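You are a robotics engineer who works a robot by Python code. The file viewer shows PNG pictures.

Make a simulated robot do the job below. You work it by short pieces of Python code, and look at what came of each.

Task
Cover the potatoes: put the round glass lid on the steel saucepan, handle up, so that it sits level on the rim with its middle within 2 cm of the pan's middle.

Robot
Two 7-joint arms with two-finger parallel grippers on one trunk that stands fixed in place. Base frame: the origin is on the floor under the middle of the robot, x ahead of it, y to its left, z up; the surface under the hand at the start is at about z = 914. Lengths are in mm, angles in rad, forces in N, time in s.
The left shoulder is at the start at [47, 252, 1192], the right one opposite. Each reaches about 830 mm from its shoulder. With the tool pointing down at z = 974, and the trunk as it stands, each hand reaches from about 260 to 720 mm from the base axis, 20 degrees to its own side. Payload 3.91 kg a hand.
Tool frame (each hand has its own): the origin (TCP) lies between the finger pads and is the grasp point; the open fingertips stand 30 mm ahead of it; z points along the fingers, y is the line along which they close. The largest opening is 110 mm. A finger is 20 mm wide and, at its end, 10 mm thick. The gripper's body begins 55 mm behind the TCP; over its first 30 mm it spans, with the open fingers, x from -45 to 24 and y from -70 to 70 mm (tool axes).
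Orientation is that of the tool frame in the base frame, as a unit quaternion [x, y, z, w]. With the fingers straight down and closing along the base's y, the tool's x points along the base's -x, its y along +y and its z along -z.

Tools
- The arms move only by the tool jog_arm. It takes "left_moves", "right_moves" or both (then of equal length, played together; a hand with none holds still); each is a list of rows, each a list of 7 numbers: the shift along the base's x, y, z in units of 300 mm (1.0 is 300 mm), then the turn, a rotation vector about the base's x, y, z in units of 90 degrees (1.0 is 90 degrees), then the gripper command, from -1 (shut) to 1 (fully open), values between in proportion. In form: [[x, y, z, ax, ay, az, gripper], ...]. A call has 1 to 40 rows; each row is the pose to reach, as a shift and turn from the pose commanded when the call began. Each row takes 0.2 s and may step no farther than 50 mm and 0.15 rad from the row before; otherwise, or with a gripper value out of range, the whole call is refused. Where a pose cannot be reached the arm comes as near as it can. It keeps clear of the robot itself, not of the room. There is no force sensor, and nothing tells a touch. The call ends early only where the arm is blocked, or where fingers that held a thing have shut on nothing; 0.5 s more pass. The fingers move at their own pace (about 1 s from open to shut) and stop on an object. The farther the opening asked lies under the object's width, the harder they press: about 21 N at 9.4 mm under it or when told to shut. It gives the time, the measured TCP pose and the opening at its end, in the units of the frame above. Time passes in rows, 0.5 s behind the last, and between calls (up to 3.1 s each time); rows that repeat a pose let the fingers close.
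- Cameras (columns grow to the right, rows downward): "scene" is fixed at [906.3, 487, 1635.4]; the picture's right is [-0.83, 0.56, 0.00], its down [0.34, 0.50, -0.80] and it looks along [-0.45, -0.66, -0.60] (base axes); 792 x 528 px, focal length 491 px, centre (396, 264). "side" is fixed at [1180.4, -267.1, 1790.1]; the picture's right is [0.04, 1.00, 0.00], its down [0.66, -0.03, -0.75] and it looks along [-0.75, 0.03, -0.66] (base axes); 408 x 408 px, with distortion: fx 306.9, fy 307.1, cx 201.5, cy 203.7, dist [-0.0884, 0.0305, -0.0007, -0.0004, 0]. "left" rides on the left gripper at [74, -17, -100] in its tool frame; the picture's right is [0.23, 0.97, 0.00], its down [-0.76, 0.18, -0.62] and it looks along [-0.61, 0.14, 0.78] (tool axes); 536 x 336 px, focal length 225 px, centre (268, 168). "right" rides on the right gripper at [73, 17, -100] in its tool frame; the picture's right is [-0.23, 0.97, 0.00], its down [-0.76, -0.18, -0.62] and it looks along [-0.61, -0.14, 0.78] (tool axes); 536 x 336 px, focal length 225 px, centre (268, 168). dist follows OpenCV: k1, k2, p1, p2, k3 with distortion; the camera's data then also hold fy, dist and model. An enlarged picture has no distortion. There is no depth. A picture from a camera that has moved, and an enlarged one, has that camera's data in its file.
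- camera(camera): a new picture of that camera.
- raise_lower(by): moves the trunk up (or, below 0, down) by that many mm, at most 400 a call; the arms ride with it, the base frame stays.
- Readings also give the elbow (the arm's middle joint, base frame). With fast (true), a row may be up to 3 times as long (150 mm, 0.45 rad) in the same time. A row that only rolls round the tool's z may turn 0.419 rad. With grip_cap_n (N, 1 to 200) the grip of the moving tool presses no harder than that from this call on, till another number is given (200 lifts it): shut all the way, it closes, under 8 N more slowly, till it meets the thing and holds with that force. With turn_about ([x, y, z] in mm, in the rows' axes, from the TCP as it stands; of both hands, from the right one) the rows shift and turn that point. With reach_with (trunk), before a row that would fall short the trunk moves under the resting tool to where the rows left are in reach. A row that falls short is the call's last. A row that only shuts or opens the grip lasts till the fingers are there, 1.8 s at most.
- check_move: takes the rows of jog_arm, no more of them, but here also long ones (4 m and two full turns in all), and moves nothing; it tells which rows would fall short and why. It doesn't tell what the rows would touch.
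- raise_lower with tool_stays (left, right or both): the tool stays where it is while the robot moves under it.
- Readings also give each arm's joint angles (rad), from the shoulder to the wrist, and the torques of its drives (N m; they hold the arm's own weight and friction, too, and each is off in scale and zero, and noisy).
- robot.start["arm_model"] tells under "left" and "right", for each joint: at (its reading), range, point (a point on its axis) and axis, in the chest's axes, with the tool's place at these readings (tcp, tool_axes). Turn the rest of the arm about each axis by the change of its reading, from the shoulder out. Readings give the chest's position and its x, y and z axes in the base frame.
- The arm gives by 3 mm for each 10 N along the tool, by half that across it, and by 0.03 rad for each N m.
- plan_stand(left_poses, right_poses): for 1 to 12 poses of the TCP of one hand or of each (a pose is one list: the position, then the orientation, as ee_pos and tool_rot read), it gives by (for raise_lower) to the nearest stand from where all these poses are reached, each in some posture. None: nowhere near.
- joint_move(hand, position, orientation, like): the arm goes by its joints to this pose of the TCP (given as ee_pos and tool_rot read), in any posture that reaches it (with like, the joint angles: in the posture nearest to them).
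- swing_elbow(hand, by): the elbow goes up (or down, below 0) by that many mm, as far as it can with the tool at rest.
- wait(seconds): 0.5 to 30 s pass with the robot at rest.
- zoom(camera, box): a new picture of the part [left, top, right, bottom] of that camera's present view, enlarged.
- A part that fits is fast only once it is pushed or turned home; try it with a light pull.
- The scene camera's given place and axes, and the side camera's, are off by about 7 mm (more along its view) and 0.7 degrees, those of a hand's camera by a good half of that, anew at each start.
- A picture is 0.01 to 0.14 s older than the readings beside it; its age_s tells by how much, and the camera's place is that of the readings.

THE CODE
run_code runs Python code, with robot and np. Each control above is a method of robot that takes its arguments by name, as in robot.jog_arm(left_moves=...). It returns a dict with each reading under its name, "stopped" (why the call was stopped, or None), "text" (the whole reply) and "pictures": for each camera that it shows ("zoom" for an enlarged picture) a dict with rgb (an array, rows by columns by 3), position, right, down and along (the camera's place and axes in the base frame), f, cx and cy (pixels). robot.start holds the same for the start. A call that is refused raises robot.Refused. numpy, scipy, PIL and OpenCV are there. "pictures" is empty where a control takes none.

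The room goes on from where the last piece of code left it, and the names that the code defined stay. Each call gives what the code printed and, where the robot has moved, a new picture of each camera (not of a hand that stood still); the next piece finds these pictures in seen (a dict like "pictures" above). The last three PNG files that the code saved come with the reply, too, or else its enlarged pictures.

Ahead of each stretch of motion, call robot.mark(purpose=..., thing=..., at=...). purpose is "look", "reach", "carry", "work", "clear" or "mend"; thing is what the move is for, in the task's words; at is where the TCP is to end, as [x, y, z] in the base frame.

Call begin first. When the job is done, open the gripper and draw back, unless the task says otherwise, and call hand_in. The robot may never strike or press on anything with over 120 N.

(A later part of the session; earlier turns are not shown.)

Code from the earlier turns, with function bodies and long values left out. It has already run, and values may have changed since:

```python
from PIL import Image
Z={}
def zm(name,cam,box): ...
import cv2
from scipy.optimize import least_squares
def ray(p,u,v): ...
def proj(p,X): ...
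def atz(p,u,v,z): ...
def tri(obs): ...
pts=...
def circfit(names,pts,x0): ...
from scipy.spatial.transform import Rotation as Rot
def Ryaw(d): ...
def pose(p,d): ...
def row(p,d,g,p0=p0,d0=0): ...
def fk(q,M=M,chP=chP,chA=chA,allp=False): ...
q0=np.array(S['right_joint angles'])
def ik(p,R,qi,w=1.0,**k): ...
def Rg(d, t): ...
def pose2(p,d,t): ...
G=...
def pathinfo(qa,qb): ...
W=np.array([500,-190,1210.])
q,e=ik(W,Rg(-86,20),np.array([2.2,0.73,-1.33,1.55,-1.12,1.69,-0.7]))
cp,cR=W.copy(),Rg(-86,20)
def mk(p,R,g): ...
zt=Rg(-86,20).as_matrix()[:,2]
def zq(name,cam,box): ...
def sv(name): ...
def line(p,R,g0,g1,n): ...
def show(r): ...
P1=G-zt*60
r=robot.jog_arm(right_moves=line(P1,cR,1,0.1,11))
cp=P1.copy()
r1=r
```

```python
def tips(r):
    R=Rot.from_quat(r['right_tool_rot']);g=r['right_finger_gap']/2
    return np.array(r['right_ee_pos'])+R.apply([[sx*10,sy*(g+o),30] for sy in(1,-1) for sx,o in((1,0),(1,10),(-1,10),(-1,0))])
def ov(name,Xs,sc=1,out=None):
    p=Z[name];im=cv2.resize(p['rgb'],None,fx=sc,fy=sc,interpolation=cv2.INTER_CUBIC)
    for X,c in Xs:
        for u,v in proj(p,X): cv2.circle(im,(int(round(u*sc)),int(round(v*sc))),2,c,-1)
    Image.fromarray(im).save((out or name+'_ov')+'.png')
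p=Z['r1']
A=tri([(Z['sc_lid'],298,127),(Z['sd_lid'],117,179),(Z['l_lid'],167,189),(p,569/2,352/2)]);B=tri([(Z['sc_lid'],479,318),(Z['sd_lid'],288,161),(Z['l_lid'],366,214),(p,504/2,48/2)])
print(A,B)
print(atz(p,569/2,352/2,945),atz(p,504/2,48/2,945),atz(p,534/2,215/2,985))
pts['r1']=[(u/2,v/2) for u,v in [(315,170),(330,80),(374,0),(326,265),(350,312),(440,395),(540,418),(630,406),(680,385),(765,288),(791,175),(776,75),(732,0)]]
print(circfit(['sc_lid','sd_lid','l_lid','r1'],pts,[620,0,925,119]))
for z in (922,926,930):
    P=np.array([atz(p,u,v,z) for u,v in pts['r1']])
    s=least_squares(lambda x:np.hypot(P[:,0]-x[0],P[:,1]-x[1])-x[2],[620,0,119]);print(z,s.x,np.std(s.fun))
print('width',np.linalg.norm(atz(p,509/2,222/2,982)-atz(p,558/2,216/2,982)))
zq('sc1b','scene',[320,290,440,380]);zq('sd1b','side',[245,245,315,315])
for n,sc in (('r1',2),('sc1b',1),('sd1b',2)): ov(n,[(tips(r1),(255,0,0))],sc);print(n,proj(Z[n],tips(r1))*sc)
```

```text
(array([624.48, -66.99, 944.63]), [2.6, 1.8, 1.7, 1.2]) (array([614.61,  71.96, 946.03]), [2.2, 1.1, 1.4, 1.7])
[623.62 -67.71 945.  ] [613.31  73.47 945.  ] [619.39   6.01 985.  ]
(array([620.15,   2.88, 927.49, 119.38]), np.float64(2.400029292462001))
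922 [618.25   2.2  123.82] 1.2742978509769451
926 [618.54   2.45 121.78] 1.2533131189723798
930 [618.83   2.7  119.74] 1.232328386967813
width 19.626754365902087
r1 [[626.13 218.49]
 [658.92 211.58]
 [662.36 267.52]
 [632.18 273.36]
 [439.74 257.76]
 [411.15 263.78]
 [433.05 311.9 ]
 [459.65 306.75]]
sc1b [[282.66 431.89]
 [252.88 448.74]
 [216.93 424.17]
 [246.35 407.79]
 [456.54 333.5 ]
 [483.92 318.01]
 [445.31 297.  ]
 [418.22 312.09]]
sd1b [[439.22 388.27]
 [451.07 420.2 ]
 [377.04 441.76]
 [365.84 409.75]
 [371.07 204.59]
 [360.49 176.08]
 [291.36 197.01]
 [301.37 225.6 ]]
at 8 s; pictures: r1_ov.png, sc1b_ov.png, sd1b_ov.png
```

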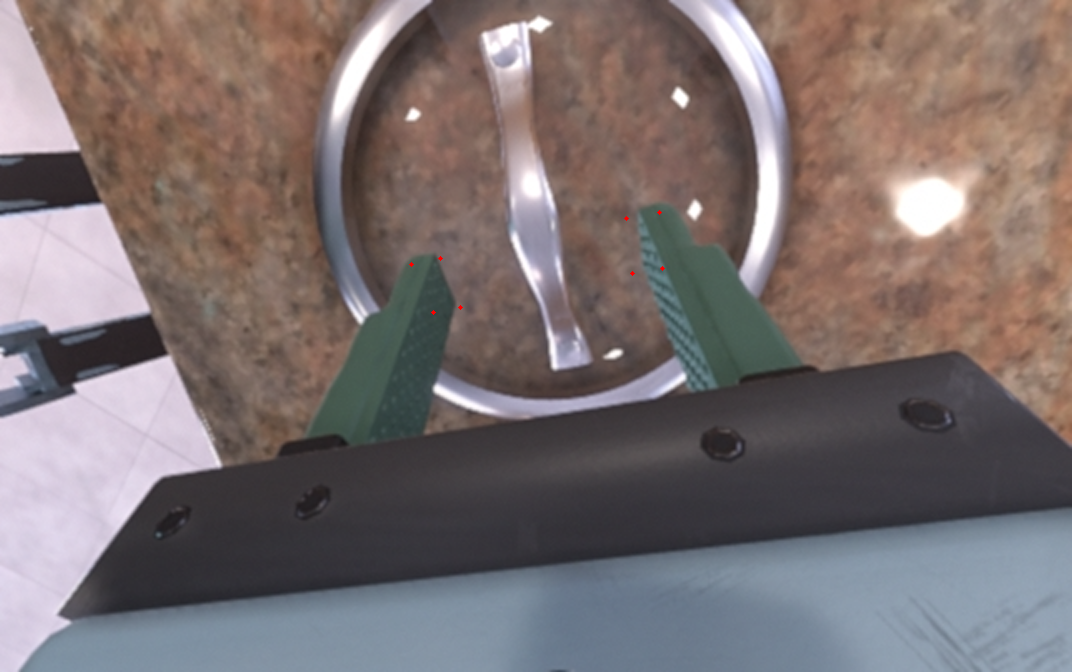

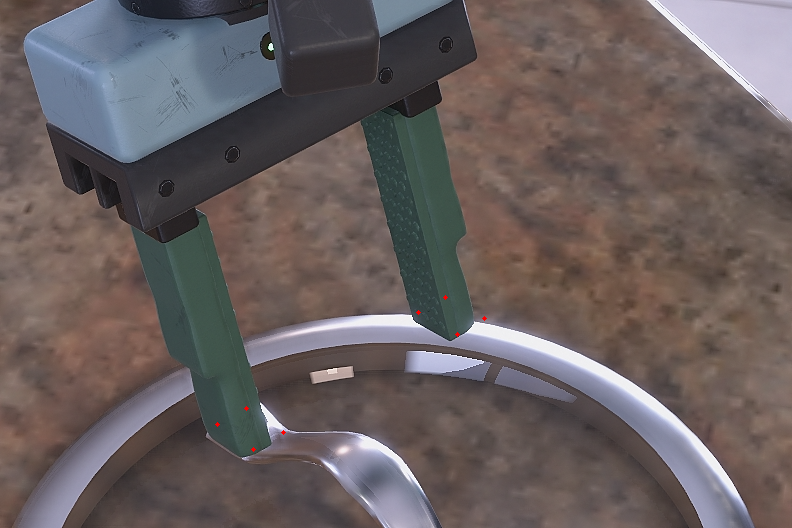

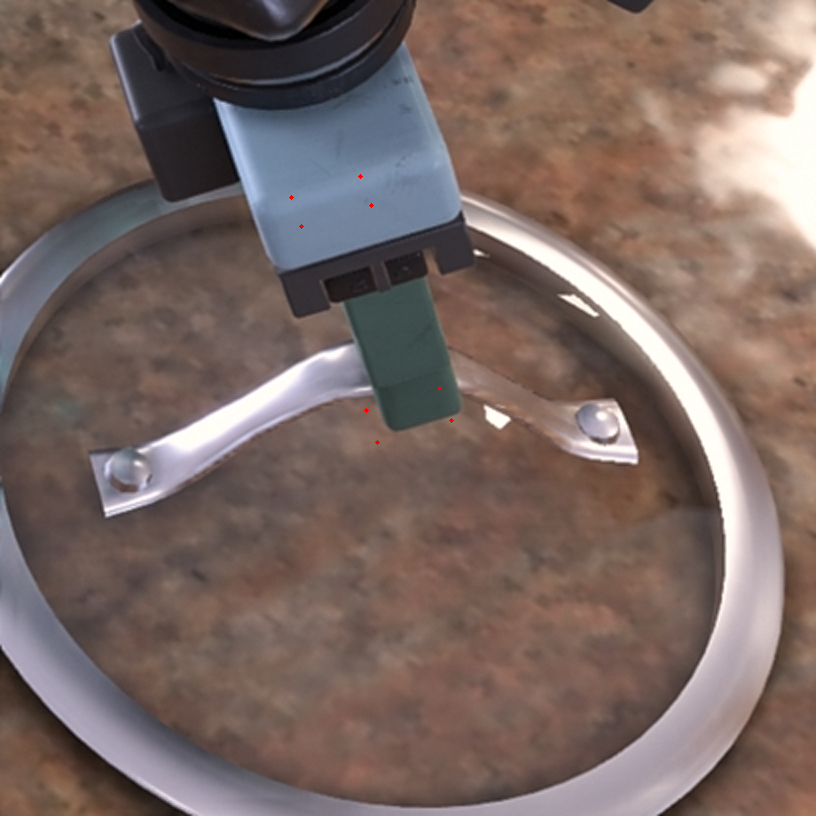

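```python
G=np.array([618.6,0.5,985.5])
robot.mark(purpose='reach',thing='glass lid',at=list(map(float,G)))
rows=line(G,cR,0.1,0.0,6)+[mk(G,cR,-1)]
r=robot.jog_arm(right_moves=rows);cp=G.copy();print(r['text']);r2=r
Z['r2']=robot.camera(camera='right')['pictures']['right']
Image.fromarray(Z['r2']['rgb']).resize((1072,672),Image.LANCZOS).save('r2.png')
zq('sc2','scene',[290,330,470,465]);sv('sc2');zq('sd2','side',[228,243,324,339]);sv('sd2')
```

```text
clock: 10.1
left_ee_pos: [297.4, -22.7, 1324.8]
left_tool_rot: [0.0, 1.0, -0.002, 0.0]
left_finger_gap: 110.3
left_joint angles: [2.763, 0.162, -1.478, 1.587, -0.735, 1.74, -1.599]
left_joint torques: [11.25, 4.03, 4.94, -4.06, -0.01, -0.13, 0.0]
left_elbow: [265.4, 276.2, 1440.7]
right_ee_pos: [619.3, 0.9, 986.0]
right_tool_rot: [0.673, 0.719, 0.117, -0.129]
right_finger_gap: 0.0
right_joint angles: [1.836, 0.093, -1.459, 0.85, -1.433, 1.372, -0.909]
right_joint torques: [16.65, -0.28, 5.54, 1.06, 0.26, -0.2, 0.04]
right_elbow: [381.2, -254.6, 1163.5]
right joints allow a turn about the tool's z of: [4.014, -2.094]
trunk travel left (down, up): [-450.0, 64.0]
chest position: [29.1, 0.0, 1199.3]
chest axes: [[0.936, 0.0, -0.3519], [0.0, 1.0, 0.0], [0.3519, 0.0, 0.936]]
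at 10 s; pictures: scene, right, side, r2.png, sc2.png, sd2.png
```

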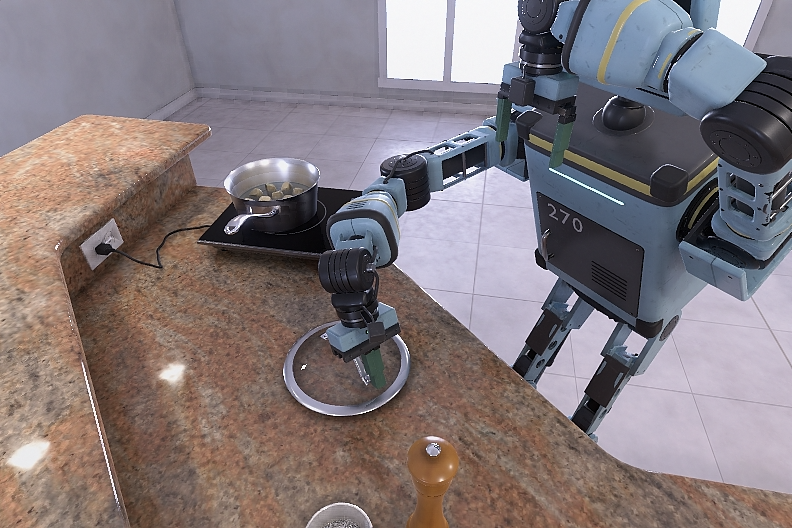

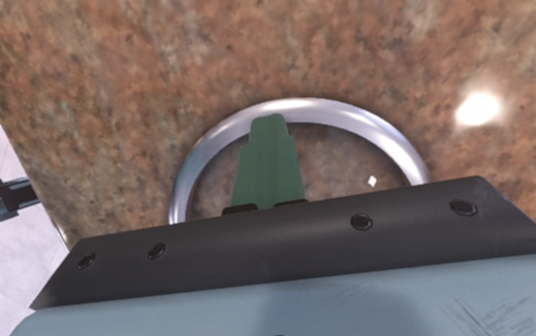

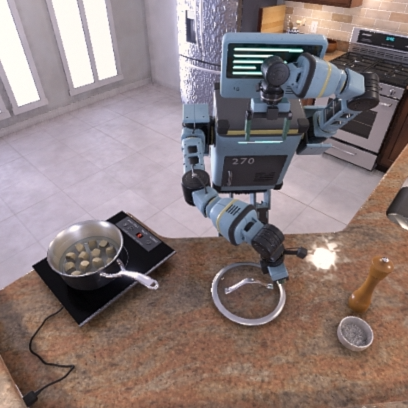

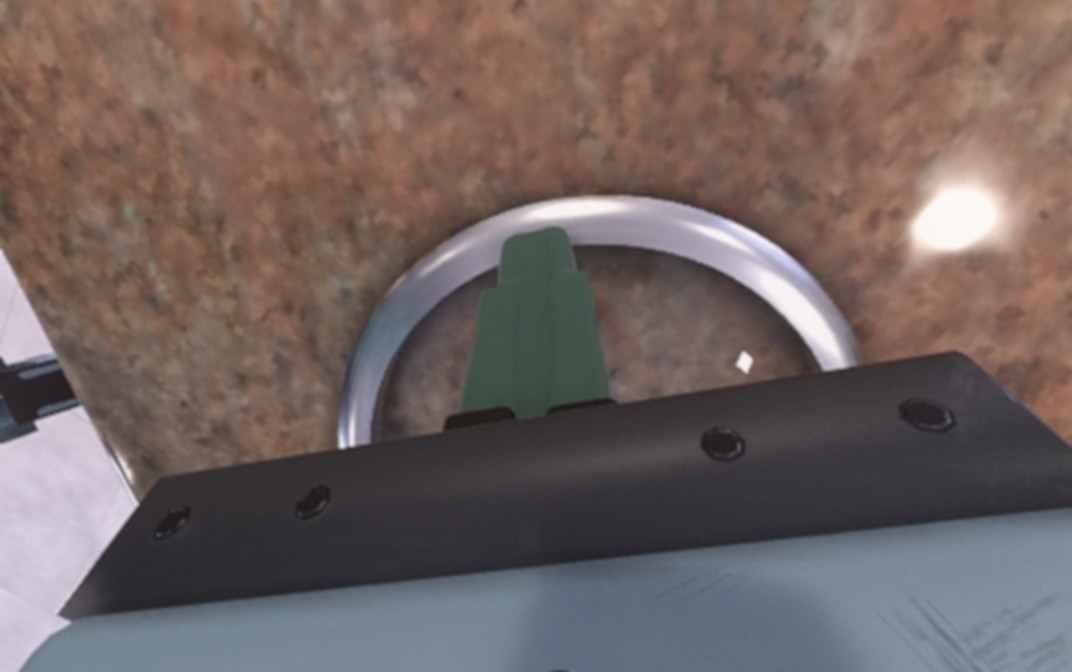

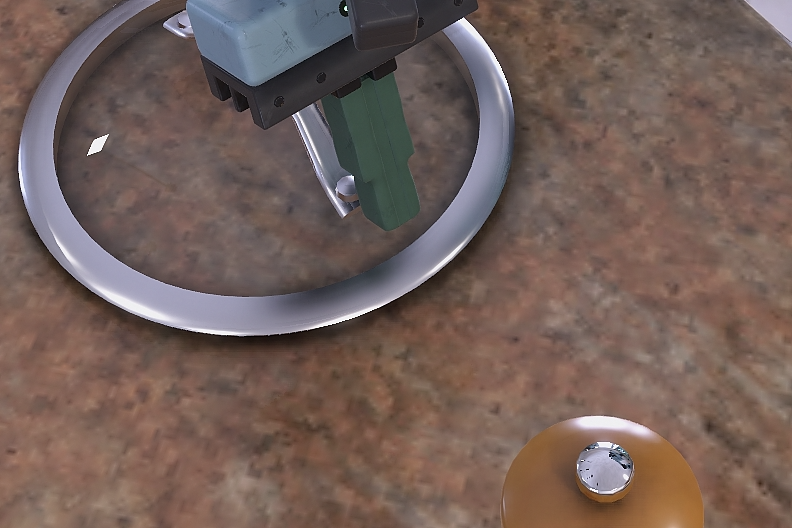

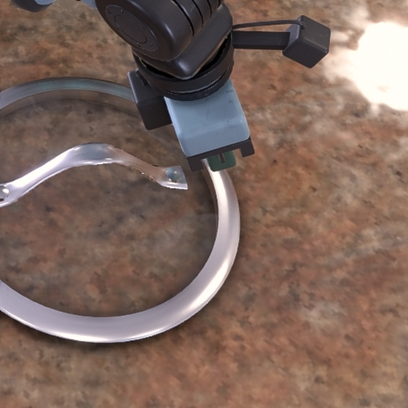

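```python
zq('sc3','scene',[260,300,440,430]);sv('sc3');zq('sd3','side',[200,245,296,341])
Image.fromarray(Z['sd3']['rgb']).resize((816,816),Image.LANCZOS).save('sd3.png')
zq('sc_pan2','scene',[190,135,350,255]);sv('sc_pan2')
```

```text
at 10 s; pictures: sc3.png, sd3.png, sc_pan2.png
```

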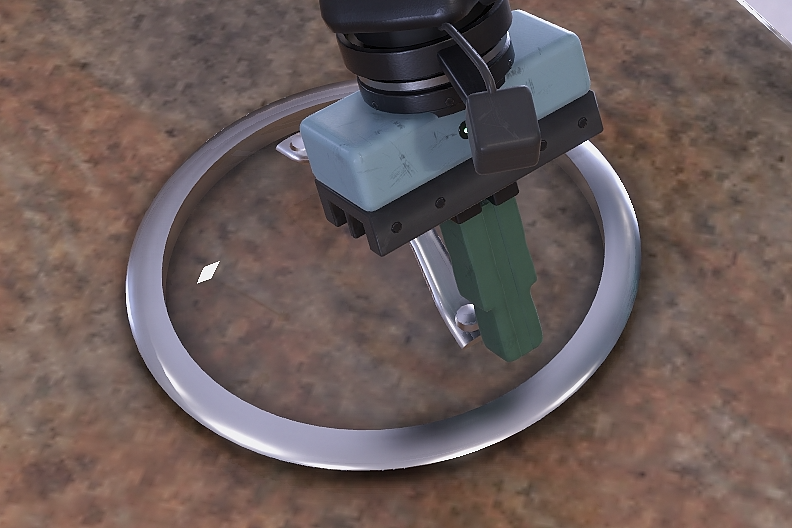

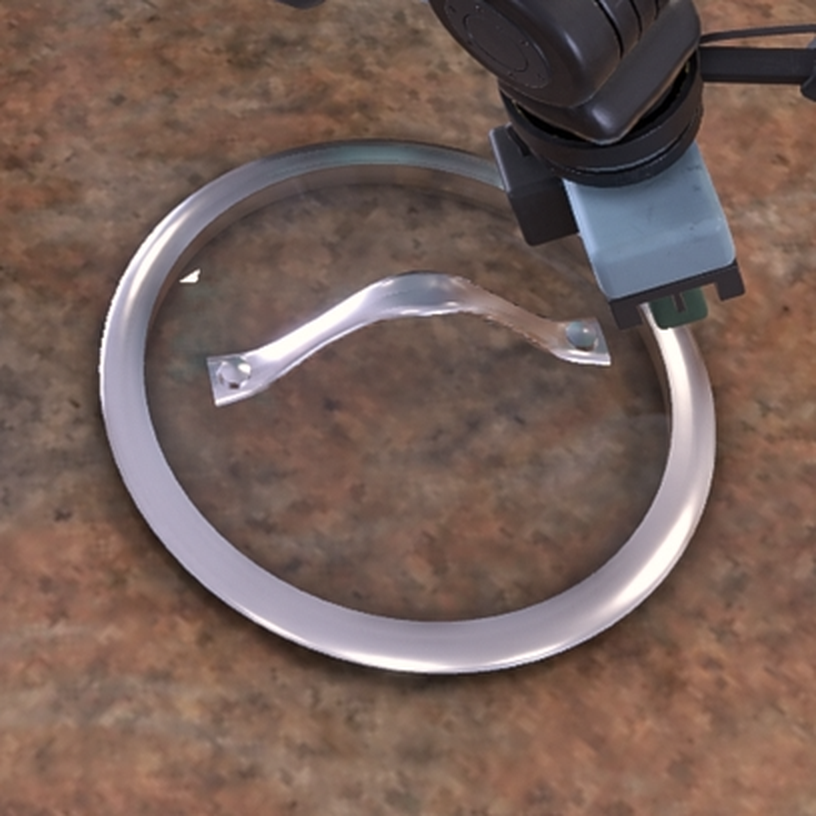

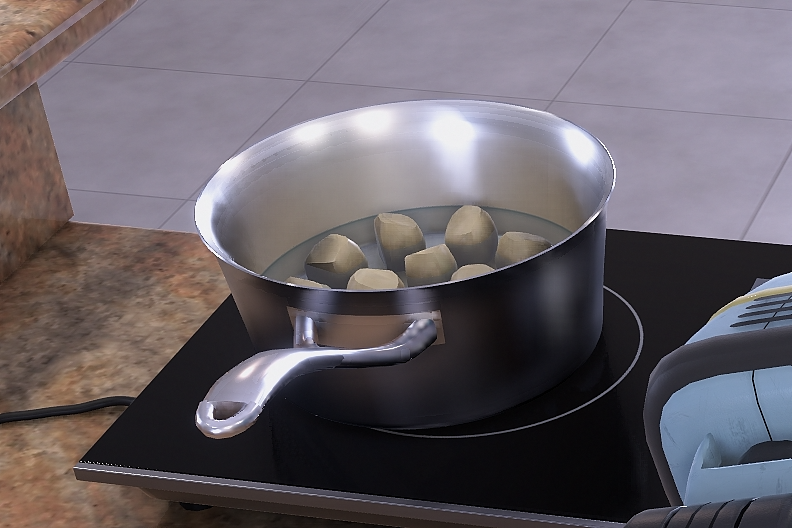

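```python
pts['sc3']=[(126,295),(150,207),(215,135),(310,90),(620,178),(641,245),(610,345),(520,427),(360,470),(240,446),(160,380)]
pts['sd3']=[(u/2,v/2) for u,v in [(99,370),(130,262),(220,177),(370,141),(480,157),(716,430),(680,550),(580,642),(440,673),(280,635),(150,525)]]
pts['r2']=[(u/2,v/2) for u,v in [(338,430),(360,335),(420,260),(510,210),(610,195),(720,215),(810,280),(856,355)]]
def cf(n,z,x0=[620,0,119]):
    P=np.array([atz(Z[n],u,v,z) for u,v in pts[n]])
    s=least_squares(lambda x:np.hypot(P[:,0]-x[0],P[:,1]-x[1])-x[2],x0);return s.x,round(np.std(s.fun),2)
for n in ('sc_lid','sc3','sd_lid','sd3','r1','r2'): print(n,cf(n,928))
print(tri([(Z['sc3'],298,146),(Z['sd3'],233/2,373/2)]),tri([(Z['sc3'],467,316),(Z['sd3'],582/2,334/2)]))
print(tri([(Z['sc_lid'],298,127),(Z['sd_lid'],117,179)]),tri([(Z['sc_lid'],479,318),(Z['sd_lid'],288,161)]))
for n,a,b in (('sd3',(233/2,373/2),(582/2,334/2)),('sd_lid',(117,179),(288,161))):
    a=atz(Z[n],*a,945);b=atz(Z[n],*b,945);print(a,b,(a+b)/2,np.degrees(np.arctan2(*(b-a)[1::-1])))
# foot corners & inner rim heights
print(tri([(Z['sc_lid'],474,352),(Z['sd_lid'],302,175),(Z['l_lid'],376,224),(Z['r1'],528/2,22/2)]),tri([(Z['sc_lid'],510,328),(Z['sd_lid'],295,153),(Z['l_lid'],380,203),(Z['r1'],481/2,34/2)]))
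```

```text
sc_lid (array([622.88,   5.44, 118.54]), np.float64(0.97))
sc3 (array([631.42, -86.41, 118.48]), np.float64(0.84))
sd_lid (array([618.85,   2.19, 118.89]), np.float64(1.4))
sd3 (array([627.89, -90.31, 119.15]), np.float64(0.5))
r1 (array([618.68,   2.58, 120.76]), np.float64(1.24))
r2 (array([627.25, -89.49, 119.62]), np.float64(0.54))
(array([ 635.64, -158.17,  944.14]), [3.8, 3.8]) (array([624.48, -20.7 , 946.76]), [2.5, 2.5])
(array([624.97, -65.46, 944.76]), [1.8, 1.8]) (array([615.86,  72.18, 947.18]), [1.5, 1.5])
[ 631.8  -158.81  945.  ] [620.4  -20.35 945.  ] [626.1  -89.58 945.  ] 94.70601931426482
[623.06 -65.67 945.  ] [612.63  73.03 945.  ] [617.84   3.68 945.  ] 94.30117115423612
(array([625.09,  81.6 , 941.64]), [1.4, 1.1, 0.8, 0.6]) (array([605.18,  80.45, 942.28]), [2.0, 1.7, 1.9, 1.1])
at 10 s; pictures: none, as the robot has not moved
```

```python
def spline(way,n,ease=True):
    # way: list of (p,R,g), starting with the present pose
    V=np.array([mk(*w) for w in way])
    d=np.r_[0,np.cumsum(np.linalg.norm(np.diff(V[:,:3],axis=0),axis=1)+1e-6)];d/=d[-1]
    from scipy.interpolate import PchipInterpolator
    f=PchipInterpolator(d,V)
    s=np.arange(1,n+1)/n
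    if ease: s=0.5-0.5*np.cos(np.pi*s)
    rows=f(s);rows[:,6]=np.clip(rows[:,6],-1,1)
    return rows.tolist()
G=np.array([626.9,-92.8,988.0]);RG=Rg(-85.5,20)
robot.mark(purpose='mend',thing='glass lid',at=list(map(float,G)))
rows=spline([(cp,cR,0),(cp+[0.5,-8,22],cR,0.1),([623,-50,1026],RG,0.1),([627,-92,1008],RG,0.1),(G,RG,0.1)],11)
for w in rows: w[6]=0.1
print(np.array(rows)[:,:3]*300+cp)
r=robot.jog_arm(right_moves=rows);cp=G.copy();cR=RG;show(r);r3=r
Z['r3']=robot.camera(camera='right')['pictures']['right']
Image.fromarray(Z['r3']['rgb']).resize((1072,672),Image.LANCZOS).save('r3.png')
zq('sc4','scene',[260,300,440,430]);sv('sc4');zq('sd4','side',[200,245,296,341])
Image.fromarray(Z['sd4']['rgb']).resize((816,816),Image.LANCZOS).save('sd4.png')
```

```text
[[ 618.61    0.01  988.57]
 [ 618.74   -2.23  997.15]
 [ 619.1    -7.51 1007.51]
 [ 620.1   -19.35 1016.74]
 [ 621.9   -38.35 1024.37]
 [ 623.75  -57.89 1025.3 ]
 [ 625.83  -79.41 1018.93]
 [ 626.96  -91.35 1010.04]
 [ 626.99  -92.54 1000.27]
 [ 626.94  -92.78  991.26]
 [ 626.9   -92.8   988.  ]]
stopped None
clock 12.7
right_ee_pos [627.4, -93.2, 988.1]
right_tool_rot [0.67, 0.722, 0.117, -0.128]
right_finger_gap 60.1
right_joint angles [1.841, 0.302, -1.47, 0.969, -1.391, 1.395, -1.009]
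right_joint torques [16.23, 0.17, 5.85, 0.57, 0.19, -0.25, 0.0]
right_elbow [372.4, -322.3, 1164.8]
chest position [29.1, 0.0, 1199.3]
at 13 s; pictures: scene, right, side, r3.png, sc4.png, sd4.png
```

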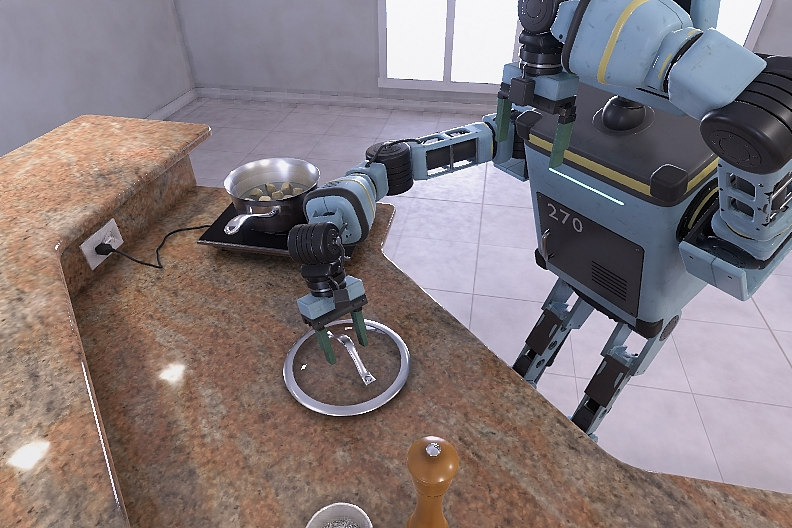

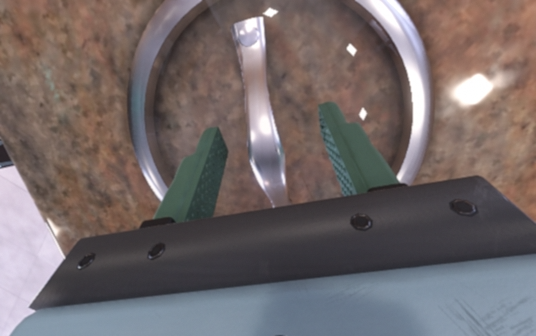

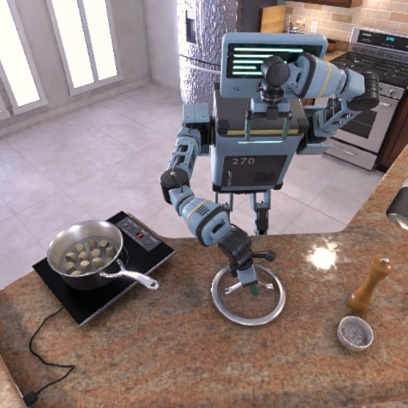

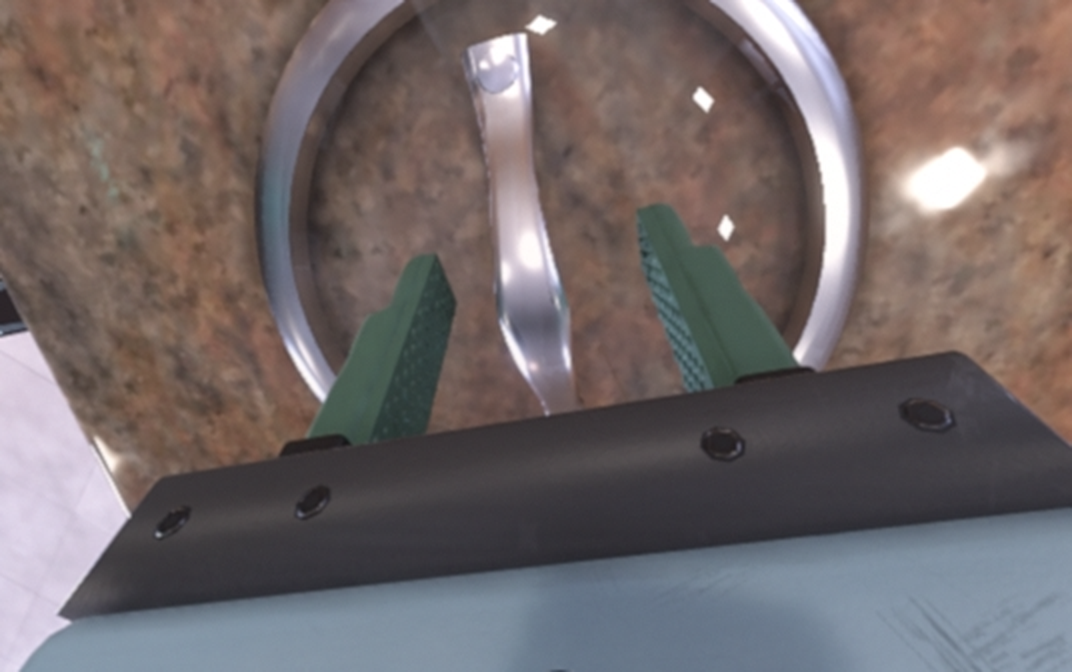

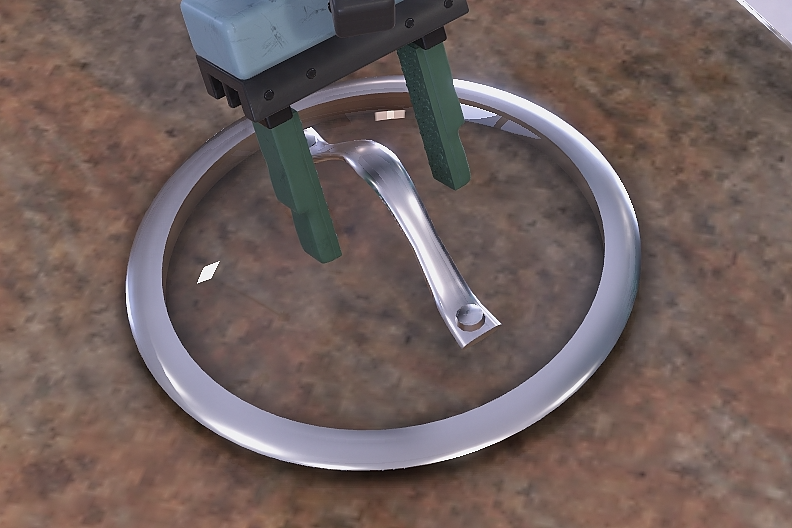

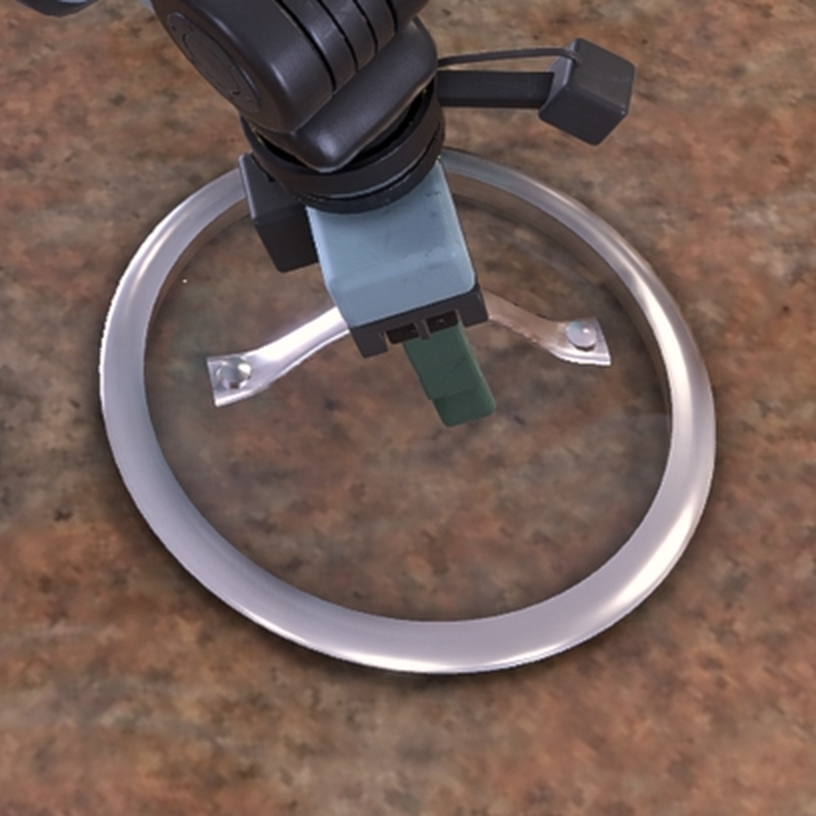

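```python
print('crown',atz(Z['r3'],534/2,318/2,981), atz(Z['r3'],498/2,70/2,945))
robot.mark(purpose='reach',thing='glass lid',at=list(map(float,G)))
r=robot.jog_arm(right_moves=[mk(G,cR,-0.5),mk(G,cR,-1)]);show(r);r4=r
Z['r4']=robot.camera(camera='right')['pictures']['right']
Image.fromarray(Z['r4']['rgb']).resize((1072,672),Image.LANCZOS).save('r4.png')
zq('sc5','scene',[260,300,440,430]);sv('sc5');zq('sd5','side',[200,245,296,341])
```

```text
crown [628.26 -93.34 981.  ] [623.95 -20.43 945.  ]
stopped None
clock 13.9
right_ee_pos [627.2, -93.2, 987.8]
right_tool_rot [0.67, 0.722, 0.117, -0.127]
right_finger_gap 19.8
right_joint angles [1.84, 0.302, -1.47, 0.97, -1.391, 1.395, -1.009]
right_joint torques [16.75, 0.2, 5.96, 0.56, 0.21, -0.19, 0.04]
right_elbow [372.4, -322.3, 1164.8]
chest position [29.1, 0.0, 1199.3]
at 14 s; pictures: scene, right, side, r4.png, sc5.png
```

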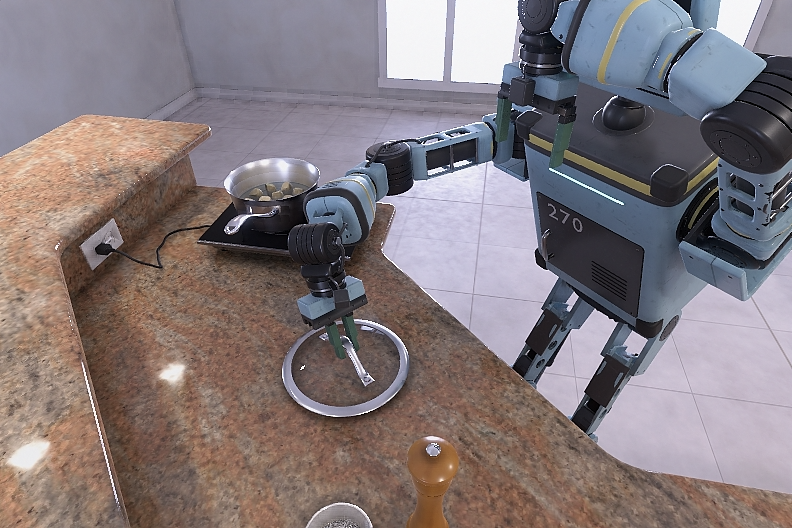

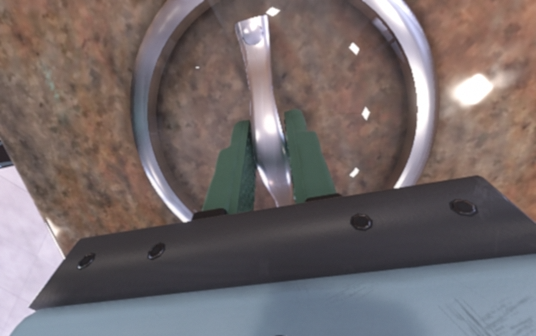

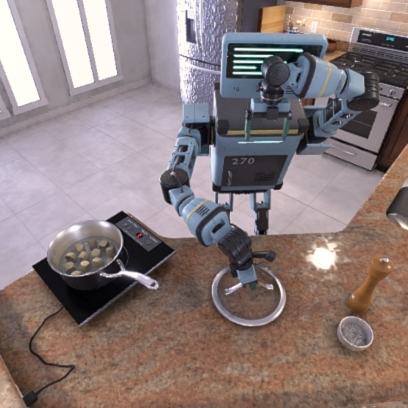

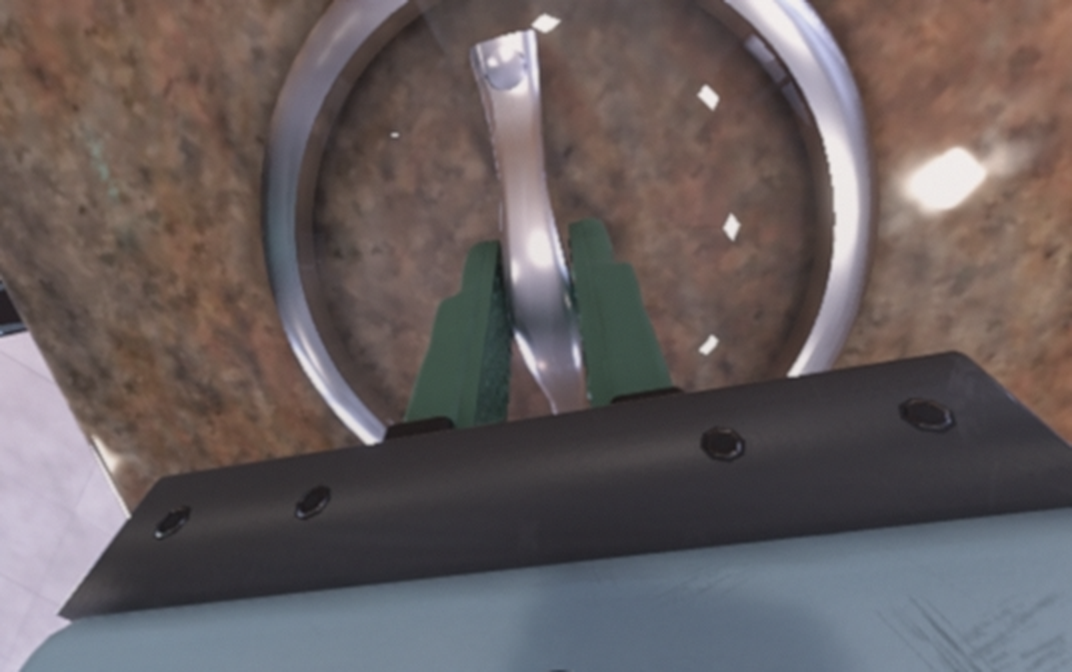

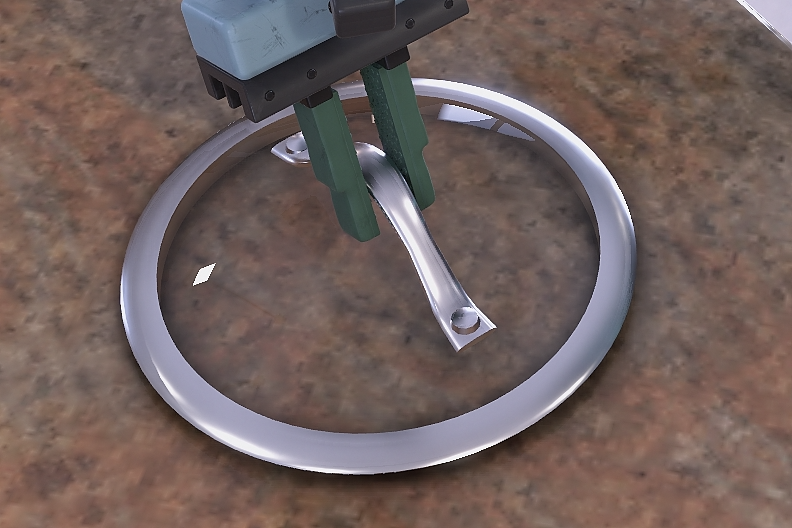

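```python
robot.mark(purpose='carry',thing='glass lid',at=[535,-608,1132])
P2=G+[-3,0,45]
r=robot.jog_arm(right_moves=line(P2,cR,-1,-1,5));cp=P2.copy();show(r);r5=r
Z['r5']=robot.camera(camera='right')['pictures']['right']
Image.fromarray(Z['r5']['rgb']).resize((1072,672),Image.LANCZOS).save('r5.png')
zq('sc6','scene',[250,290,430,420]);sv('sc6')
H=np.array([535,-608,1172.]);RH=Rg(-160,20)
way=[(cp,cR,-1),([605,-115,1130],Rg(-92,20),-1),([565,-230,1205],Rg(-110,20),-1),([540,-420,1212],Rg(-138,20),-1),([535,-570,1192],Rg(-157,20),-1),(H,RH,-1)]
rows=spline(way,24)
a=np.array(rows);print(np.linalg.norm(np.diff(a[:,:3],axis=0),axis=1).max()*300,np.linalg.norm(np.diff(a[:,3:6],axis=0),axis=1).max()*np.pi/2)
print(robot.check_move(right_moves=rows)['text'])
```

```text
stopped None
clock 15.3
right_ee_pos [623.7, -92.5, 1031.9]
right_tool_rot [0.67, 0.722, 0.117, -0.128]
right_finger_gap 19.8
right_joint angles [1.904, 0.314, -1.447, 1.004, -1.368, 1.459, -0.967]
right_joint torques [19.01, 0.68, 7.59, 0.75, 0.48, -0.37, 0.06]
right_elbow [374.7, -325.8, 1187.1]
chest position [29.6, -0.1, 1199.3]
42.1361243224108 0.1087170780470371
every row is in reach
at 15 s; pictures: scene, right, side, r5.png, sc6.png
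```

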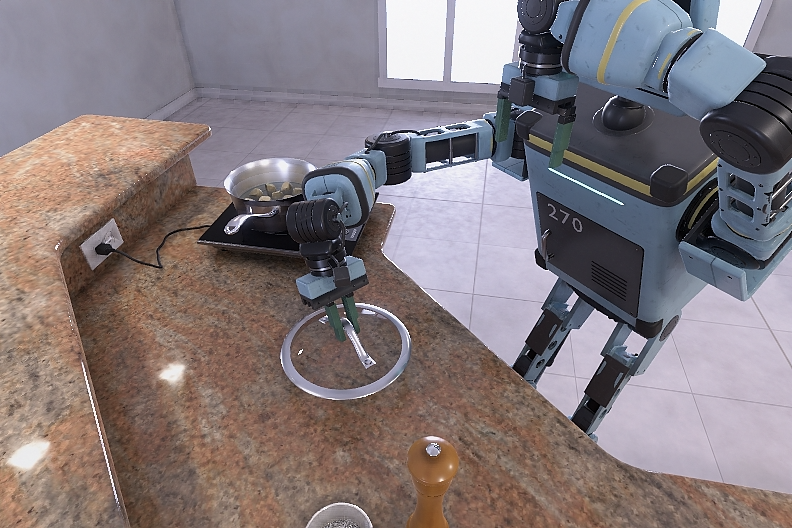

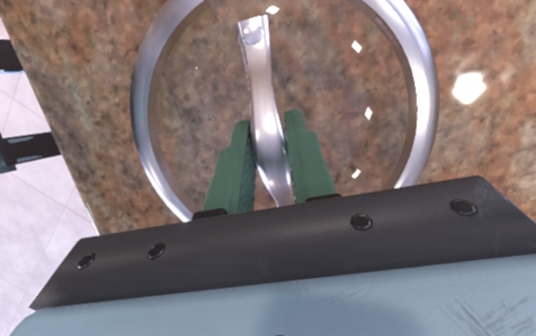

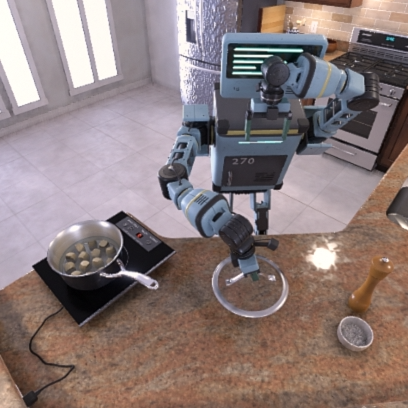

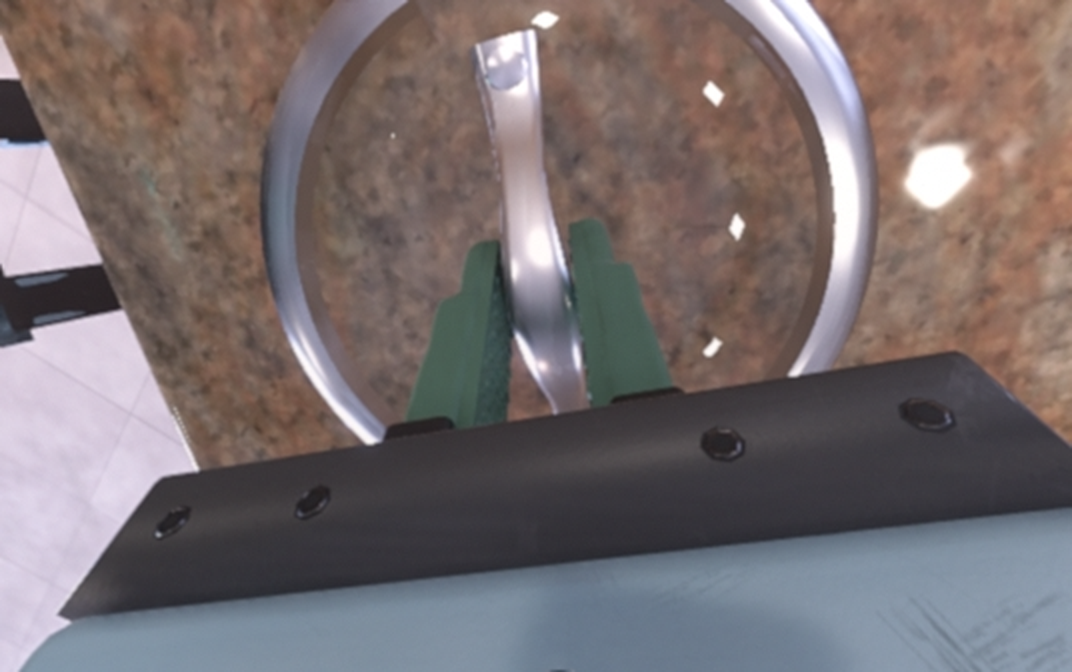

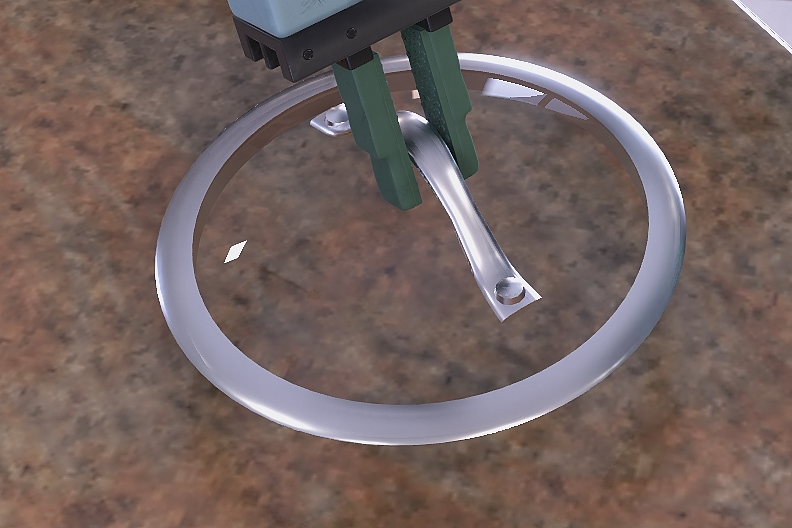

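```python
r=robot.jog_arm(right_moves=rows);cp=H.copy();cR=RH;show(r);r6=r
Z['r6']=robot.camera(camera='right')['pictures']['right']
Image.fromarray(Z['r6']['rgb']).resize((1072,672),Image.LANCZOS).save('r6.png')
zq('sc7','scene',[200,122,344,218]);sv('sc7');zq('sd7','side',[30,198,135,303])
Image.fromarray(Z['sd7']['rgb']).resize((816,816),Image.LANCZOS).save('sd7.png')
```

```text
stopped None
clock 21.4
right_ee_pos [535.6, -609.3, 1171.7]
right_tool_rot [0.97, 0.172, 0.171, -0.031]
right_finger_gap 19.8
right_joint angles [2.18, 1.161, -1.391, 0.983, -1.541, 1.663, -0.508]
right_joint torques [12.7, -2.48, 7.02, 1.44, 0.29, -0.41, -0.03]
right_elbow [199.7, -548.3, 1238.3]
chest position [29.5, -0.3, 1199.3]
at 21 s; pictures: scene, right, side, r6.png, sc7.png, sd7.png
```

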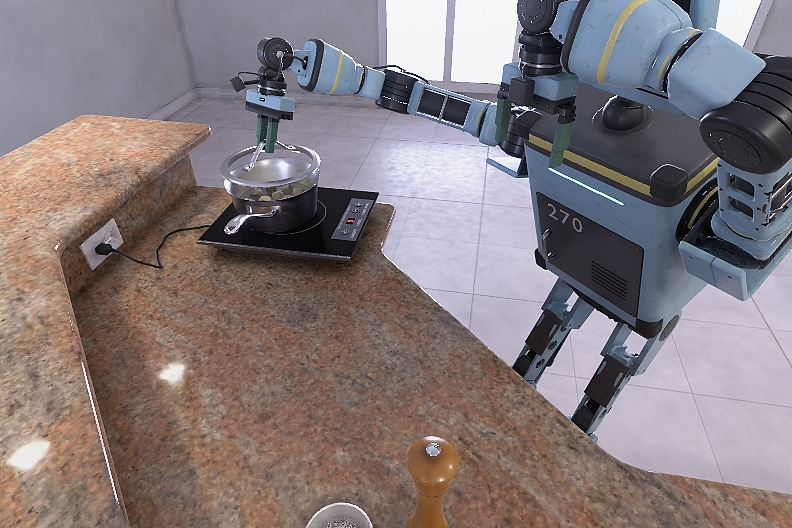

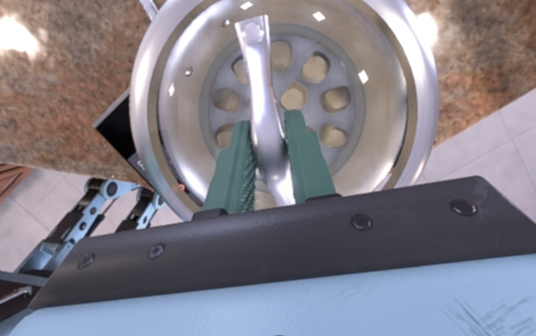

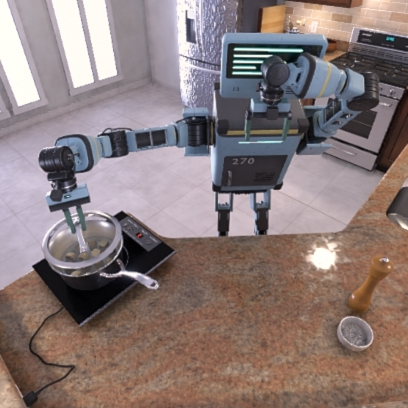

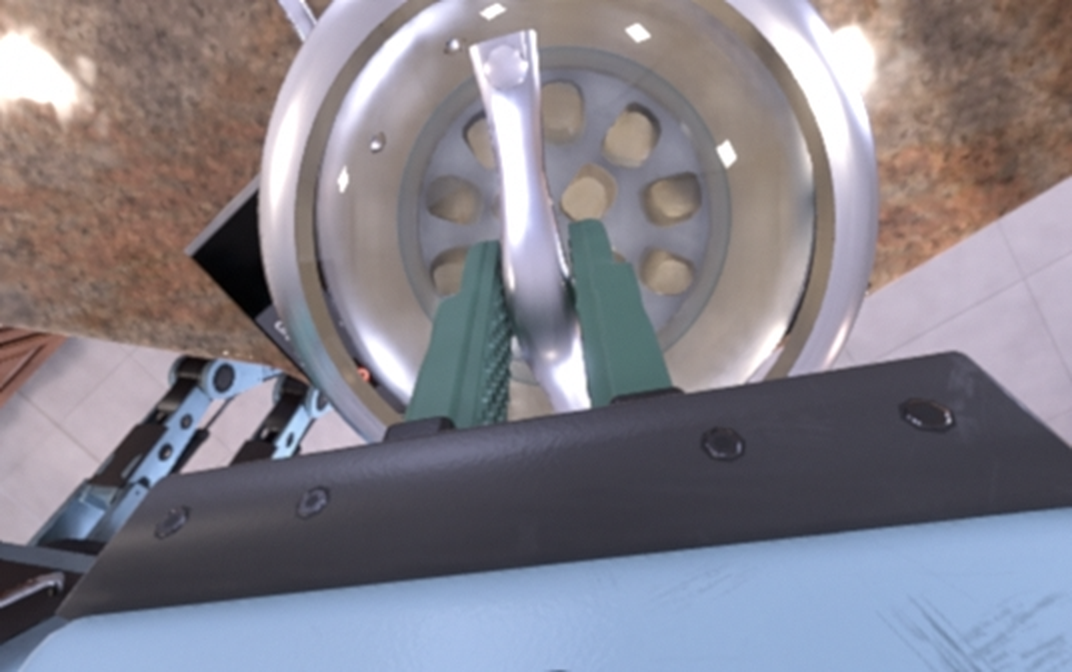

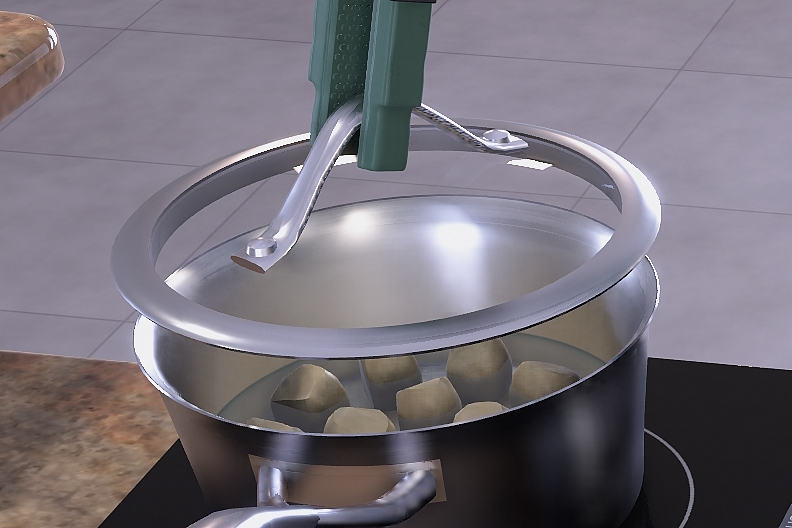

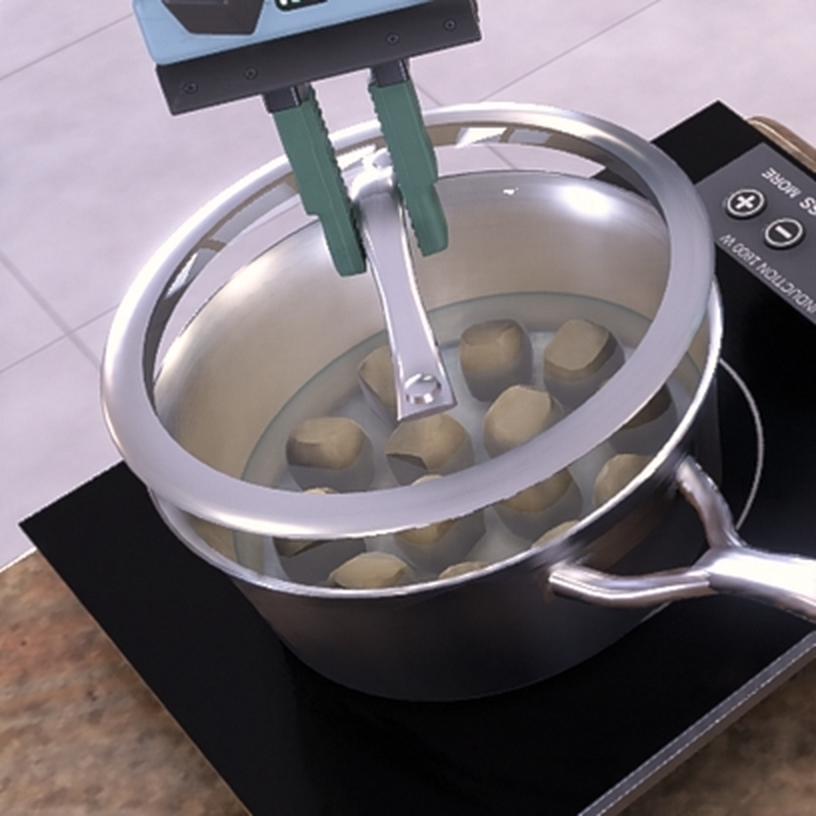

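```python
h=lambda L:[(u/2,v/2) for u,v in L]
Lp={'sc7':[(110,262),(135,211),(200,168),(300,134),(540,127),(610,152),(650,182),(661,215),(645,257),(590,300),(500,336),(350,358),(230,349),(150,321),(120,292)],
'sd7':h([(101,390),(125,300),(190,218),(270,158),(480,103),(580,113),(660,148),(705,205),(716,265),(695,345),(640,420),(550,487),(430,530),(330,539),(220,523),(140,478)])}
Pp={'sc7':[(133,340),(150,382),(210,417),(300,435),(400,434),(500,413),(590,376),(645,329),(660,290),(650,258),(570,211),(450,195),(350,204),(240,236),(180,268)],
'sd7':h([(152,498),(190,548),(260,586),(350,598),(450,585),(550,548),(640,485),(700,405),(724,330),(500,170),(580,175),(290,229),(210,296),(165,365)])}
def fitc(n,PP,z):
    P=np.array([atz(Z[n],u,v,z) for u,v in PP])
    s=least_squares(lambda x:np.hypot(P[:,0]-x[0],P[:,1]-x[1])-x[2],[538,-607,118]);return s.x,round(np.std(s.fun),2)
print('lid',circfit(['sc7','sd7'],Lp,[538,-607,1111,119]));print('pan',circfit(['sc7','sd7'],Pp,[538,-607,1068,117]))
for n in Lp:
    l=fitc(n,Lp[n],1111.4);print(n,'lid',l)
    for z in (1064,1068,1072):
        f=fitc(n,Pp[n],z);print('   pan',z,f,f[0][:2]-l[0][:2])
Lr=h([(259,200),(270,120),(300,50),(330,5),(272,300),(310,380),(360,436),(835,365),(868,290),(879,200),(862,95),(812,5)])
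Wr=h([(399,205),(410,150),(445,95),(560,47),(640,65),(705,125),(731,200),(722,270),(680,335),(412,285)])
print('hand lid',fitc('r6',Lr,1112.5))
for z in (990,1000,1010): print('water',z,fitc('r6',Wr,z))
Ws=h([(240,490),(262,435),(320,370),(440,305),(520,293),(600,297),(650,315)])
for z in (990,1000,1010): print('water side',z,fitc('sd7',Ws,z))
# tilt of lid
def tiltfit(PPs,x0):
    def res(x):
        n_=np.array([x[4],x[5],1.]);r=[]
        for n in PPs:
            for u,v in PPs[n]:
                o,d=ray(Z[n],u,v)
                if n.startswith('sd'): o=o+x[6]*np.array([-0.49,-0.17,0.56])/0.763
                P=o+d*((x[:3]-o)@n_)/(d@n_);r.append(np.linalg.norm(P-x[:3])-x[3])
        return r
    s=least_squares(res,x0);return s.x[:4],np.degrees(s.x[4:6]),s.x[6],np.std(s.fun)
print(tiltfit(Lp,[538,-607,1111,119,0,0,0]));print(tiltfit(Pp,[538,-607,1068,117,0,0,0]))
```

```text
lid (array([ 540.38, -599.93, 1109.05,  119.82]), np.float64(2.7208405405532385))
pan (array([ 540.74, -601.14, 1070.61,  116.37]), np.float64(2.9869769118710514))
sc7 lid (array([ 545.37, -593.91,  119.25]), np.float64(0.5))
   pan 1064 (array([ 540.44, -613.14,  118.01]), np.float64(0.82)) [ -4.93 -19.23]
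   pan 1068 (array([ 543.  , -605.44,  117.19]), np.float64(0.81)) [ -2.37 -11.53]
   pan 1072 (array([ 545.57, -597.74,  116.36]), np.float64(0.8)) [ 0.2  -3.82]
sd7 lid (array([ 538.97, -599.44,  119.48]), np.float64(1.19))
   pan 1064 (array([ 530.78, -604.63,  117.72]), np.float64(0.91)) [-8.19 -5.19]
   pan 1068 (array([ 534.36, -602.77,  117.07]), np.float64(0.91)) [-4.61 -3.33]
   pan 1072 (array([ 537.94, -600.91,  116.42]), np.float64(0.9)) [-1.03 -1.47]
hand lid (array([ 539.26, -612.88,  121.08]), np.float64(0.33))
water 990 (array([ 539.5 , -611.89,  108.28]), np.float64(0.72))
water 1000 (array([ 540.65, -611.99,  104.68]), np.float64(0.69))
water 1010 (array([ 541.81, -612.09,  101.09]), np.float64(0.67))
water side 990 (array([ 523.23, -606.83,  103.31]), np.float64(0.7))
water side 1000 (array([ 531.45, -602.58,  102.01]), np.float64(0.69))
water side 1010 (array([ 539.66, -598.34,  100.72]), np.float64(0.68))
(array([ 544.3 , -597.1 , 1109.84,  118.72]), array([0.21, 0.43]), np.float64(-5.078038361842782), np.float64(0.7465007063379376))
(array([ 545.62, -597.57, 1072.08,  115.63]), array([0.45, 0.06]), np.float64(-5.837510215839567), np.float64(0.7438029996162647))
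at 21 s; pictures: none, as the robot has not moved
```

```python
D=H+[0.8,0,-38]
robot.mark(purpose='carry',thing='glass lid',at=list(map(float,D)))
r=robot.jog_arm(right_moves=line(D,cR,-1,-1,8));cp=D.copy();show(r);r7=r
Z['r7']=robot.camera(camera='right')['pictures']['right']
Image.fromarray(Z['r7']['rgb']).resize((1072,672),Image.LANCZOS).save('r7.png')
zq('sc8','scene',[200,122,344,218]);sv('sc8');zq('sd8','side',[30,198,135,303])
Image.fromarray(Z['sd8']['rgb']).resize((816,816),Image.LANCZOS).save('sd8.png')
```

```text
stopped None
clock 23.2
right_ee_pos [535.1, -608.0, 1137.6]
right_tool_rot [0.969, 0.172, 0.172, -0.031]
right_finger_gap 19.8
right_joint angles [2.098, 1.206, -1.391, 1.056, -1.517, 1.583, -0.487]
right_joint torques [9.04, -1.67, 5.18, 1.34, 0.25, -0.09, 0.11]
right_elbow [190.3, -550.8, 1221.9]
chest position [28.7, 0.3, 1199.5]
at 23 s; pictures: scene, right, side, r7.png, sc8.png, sd8.png
```

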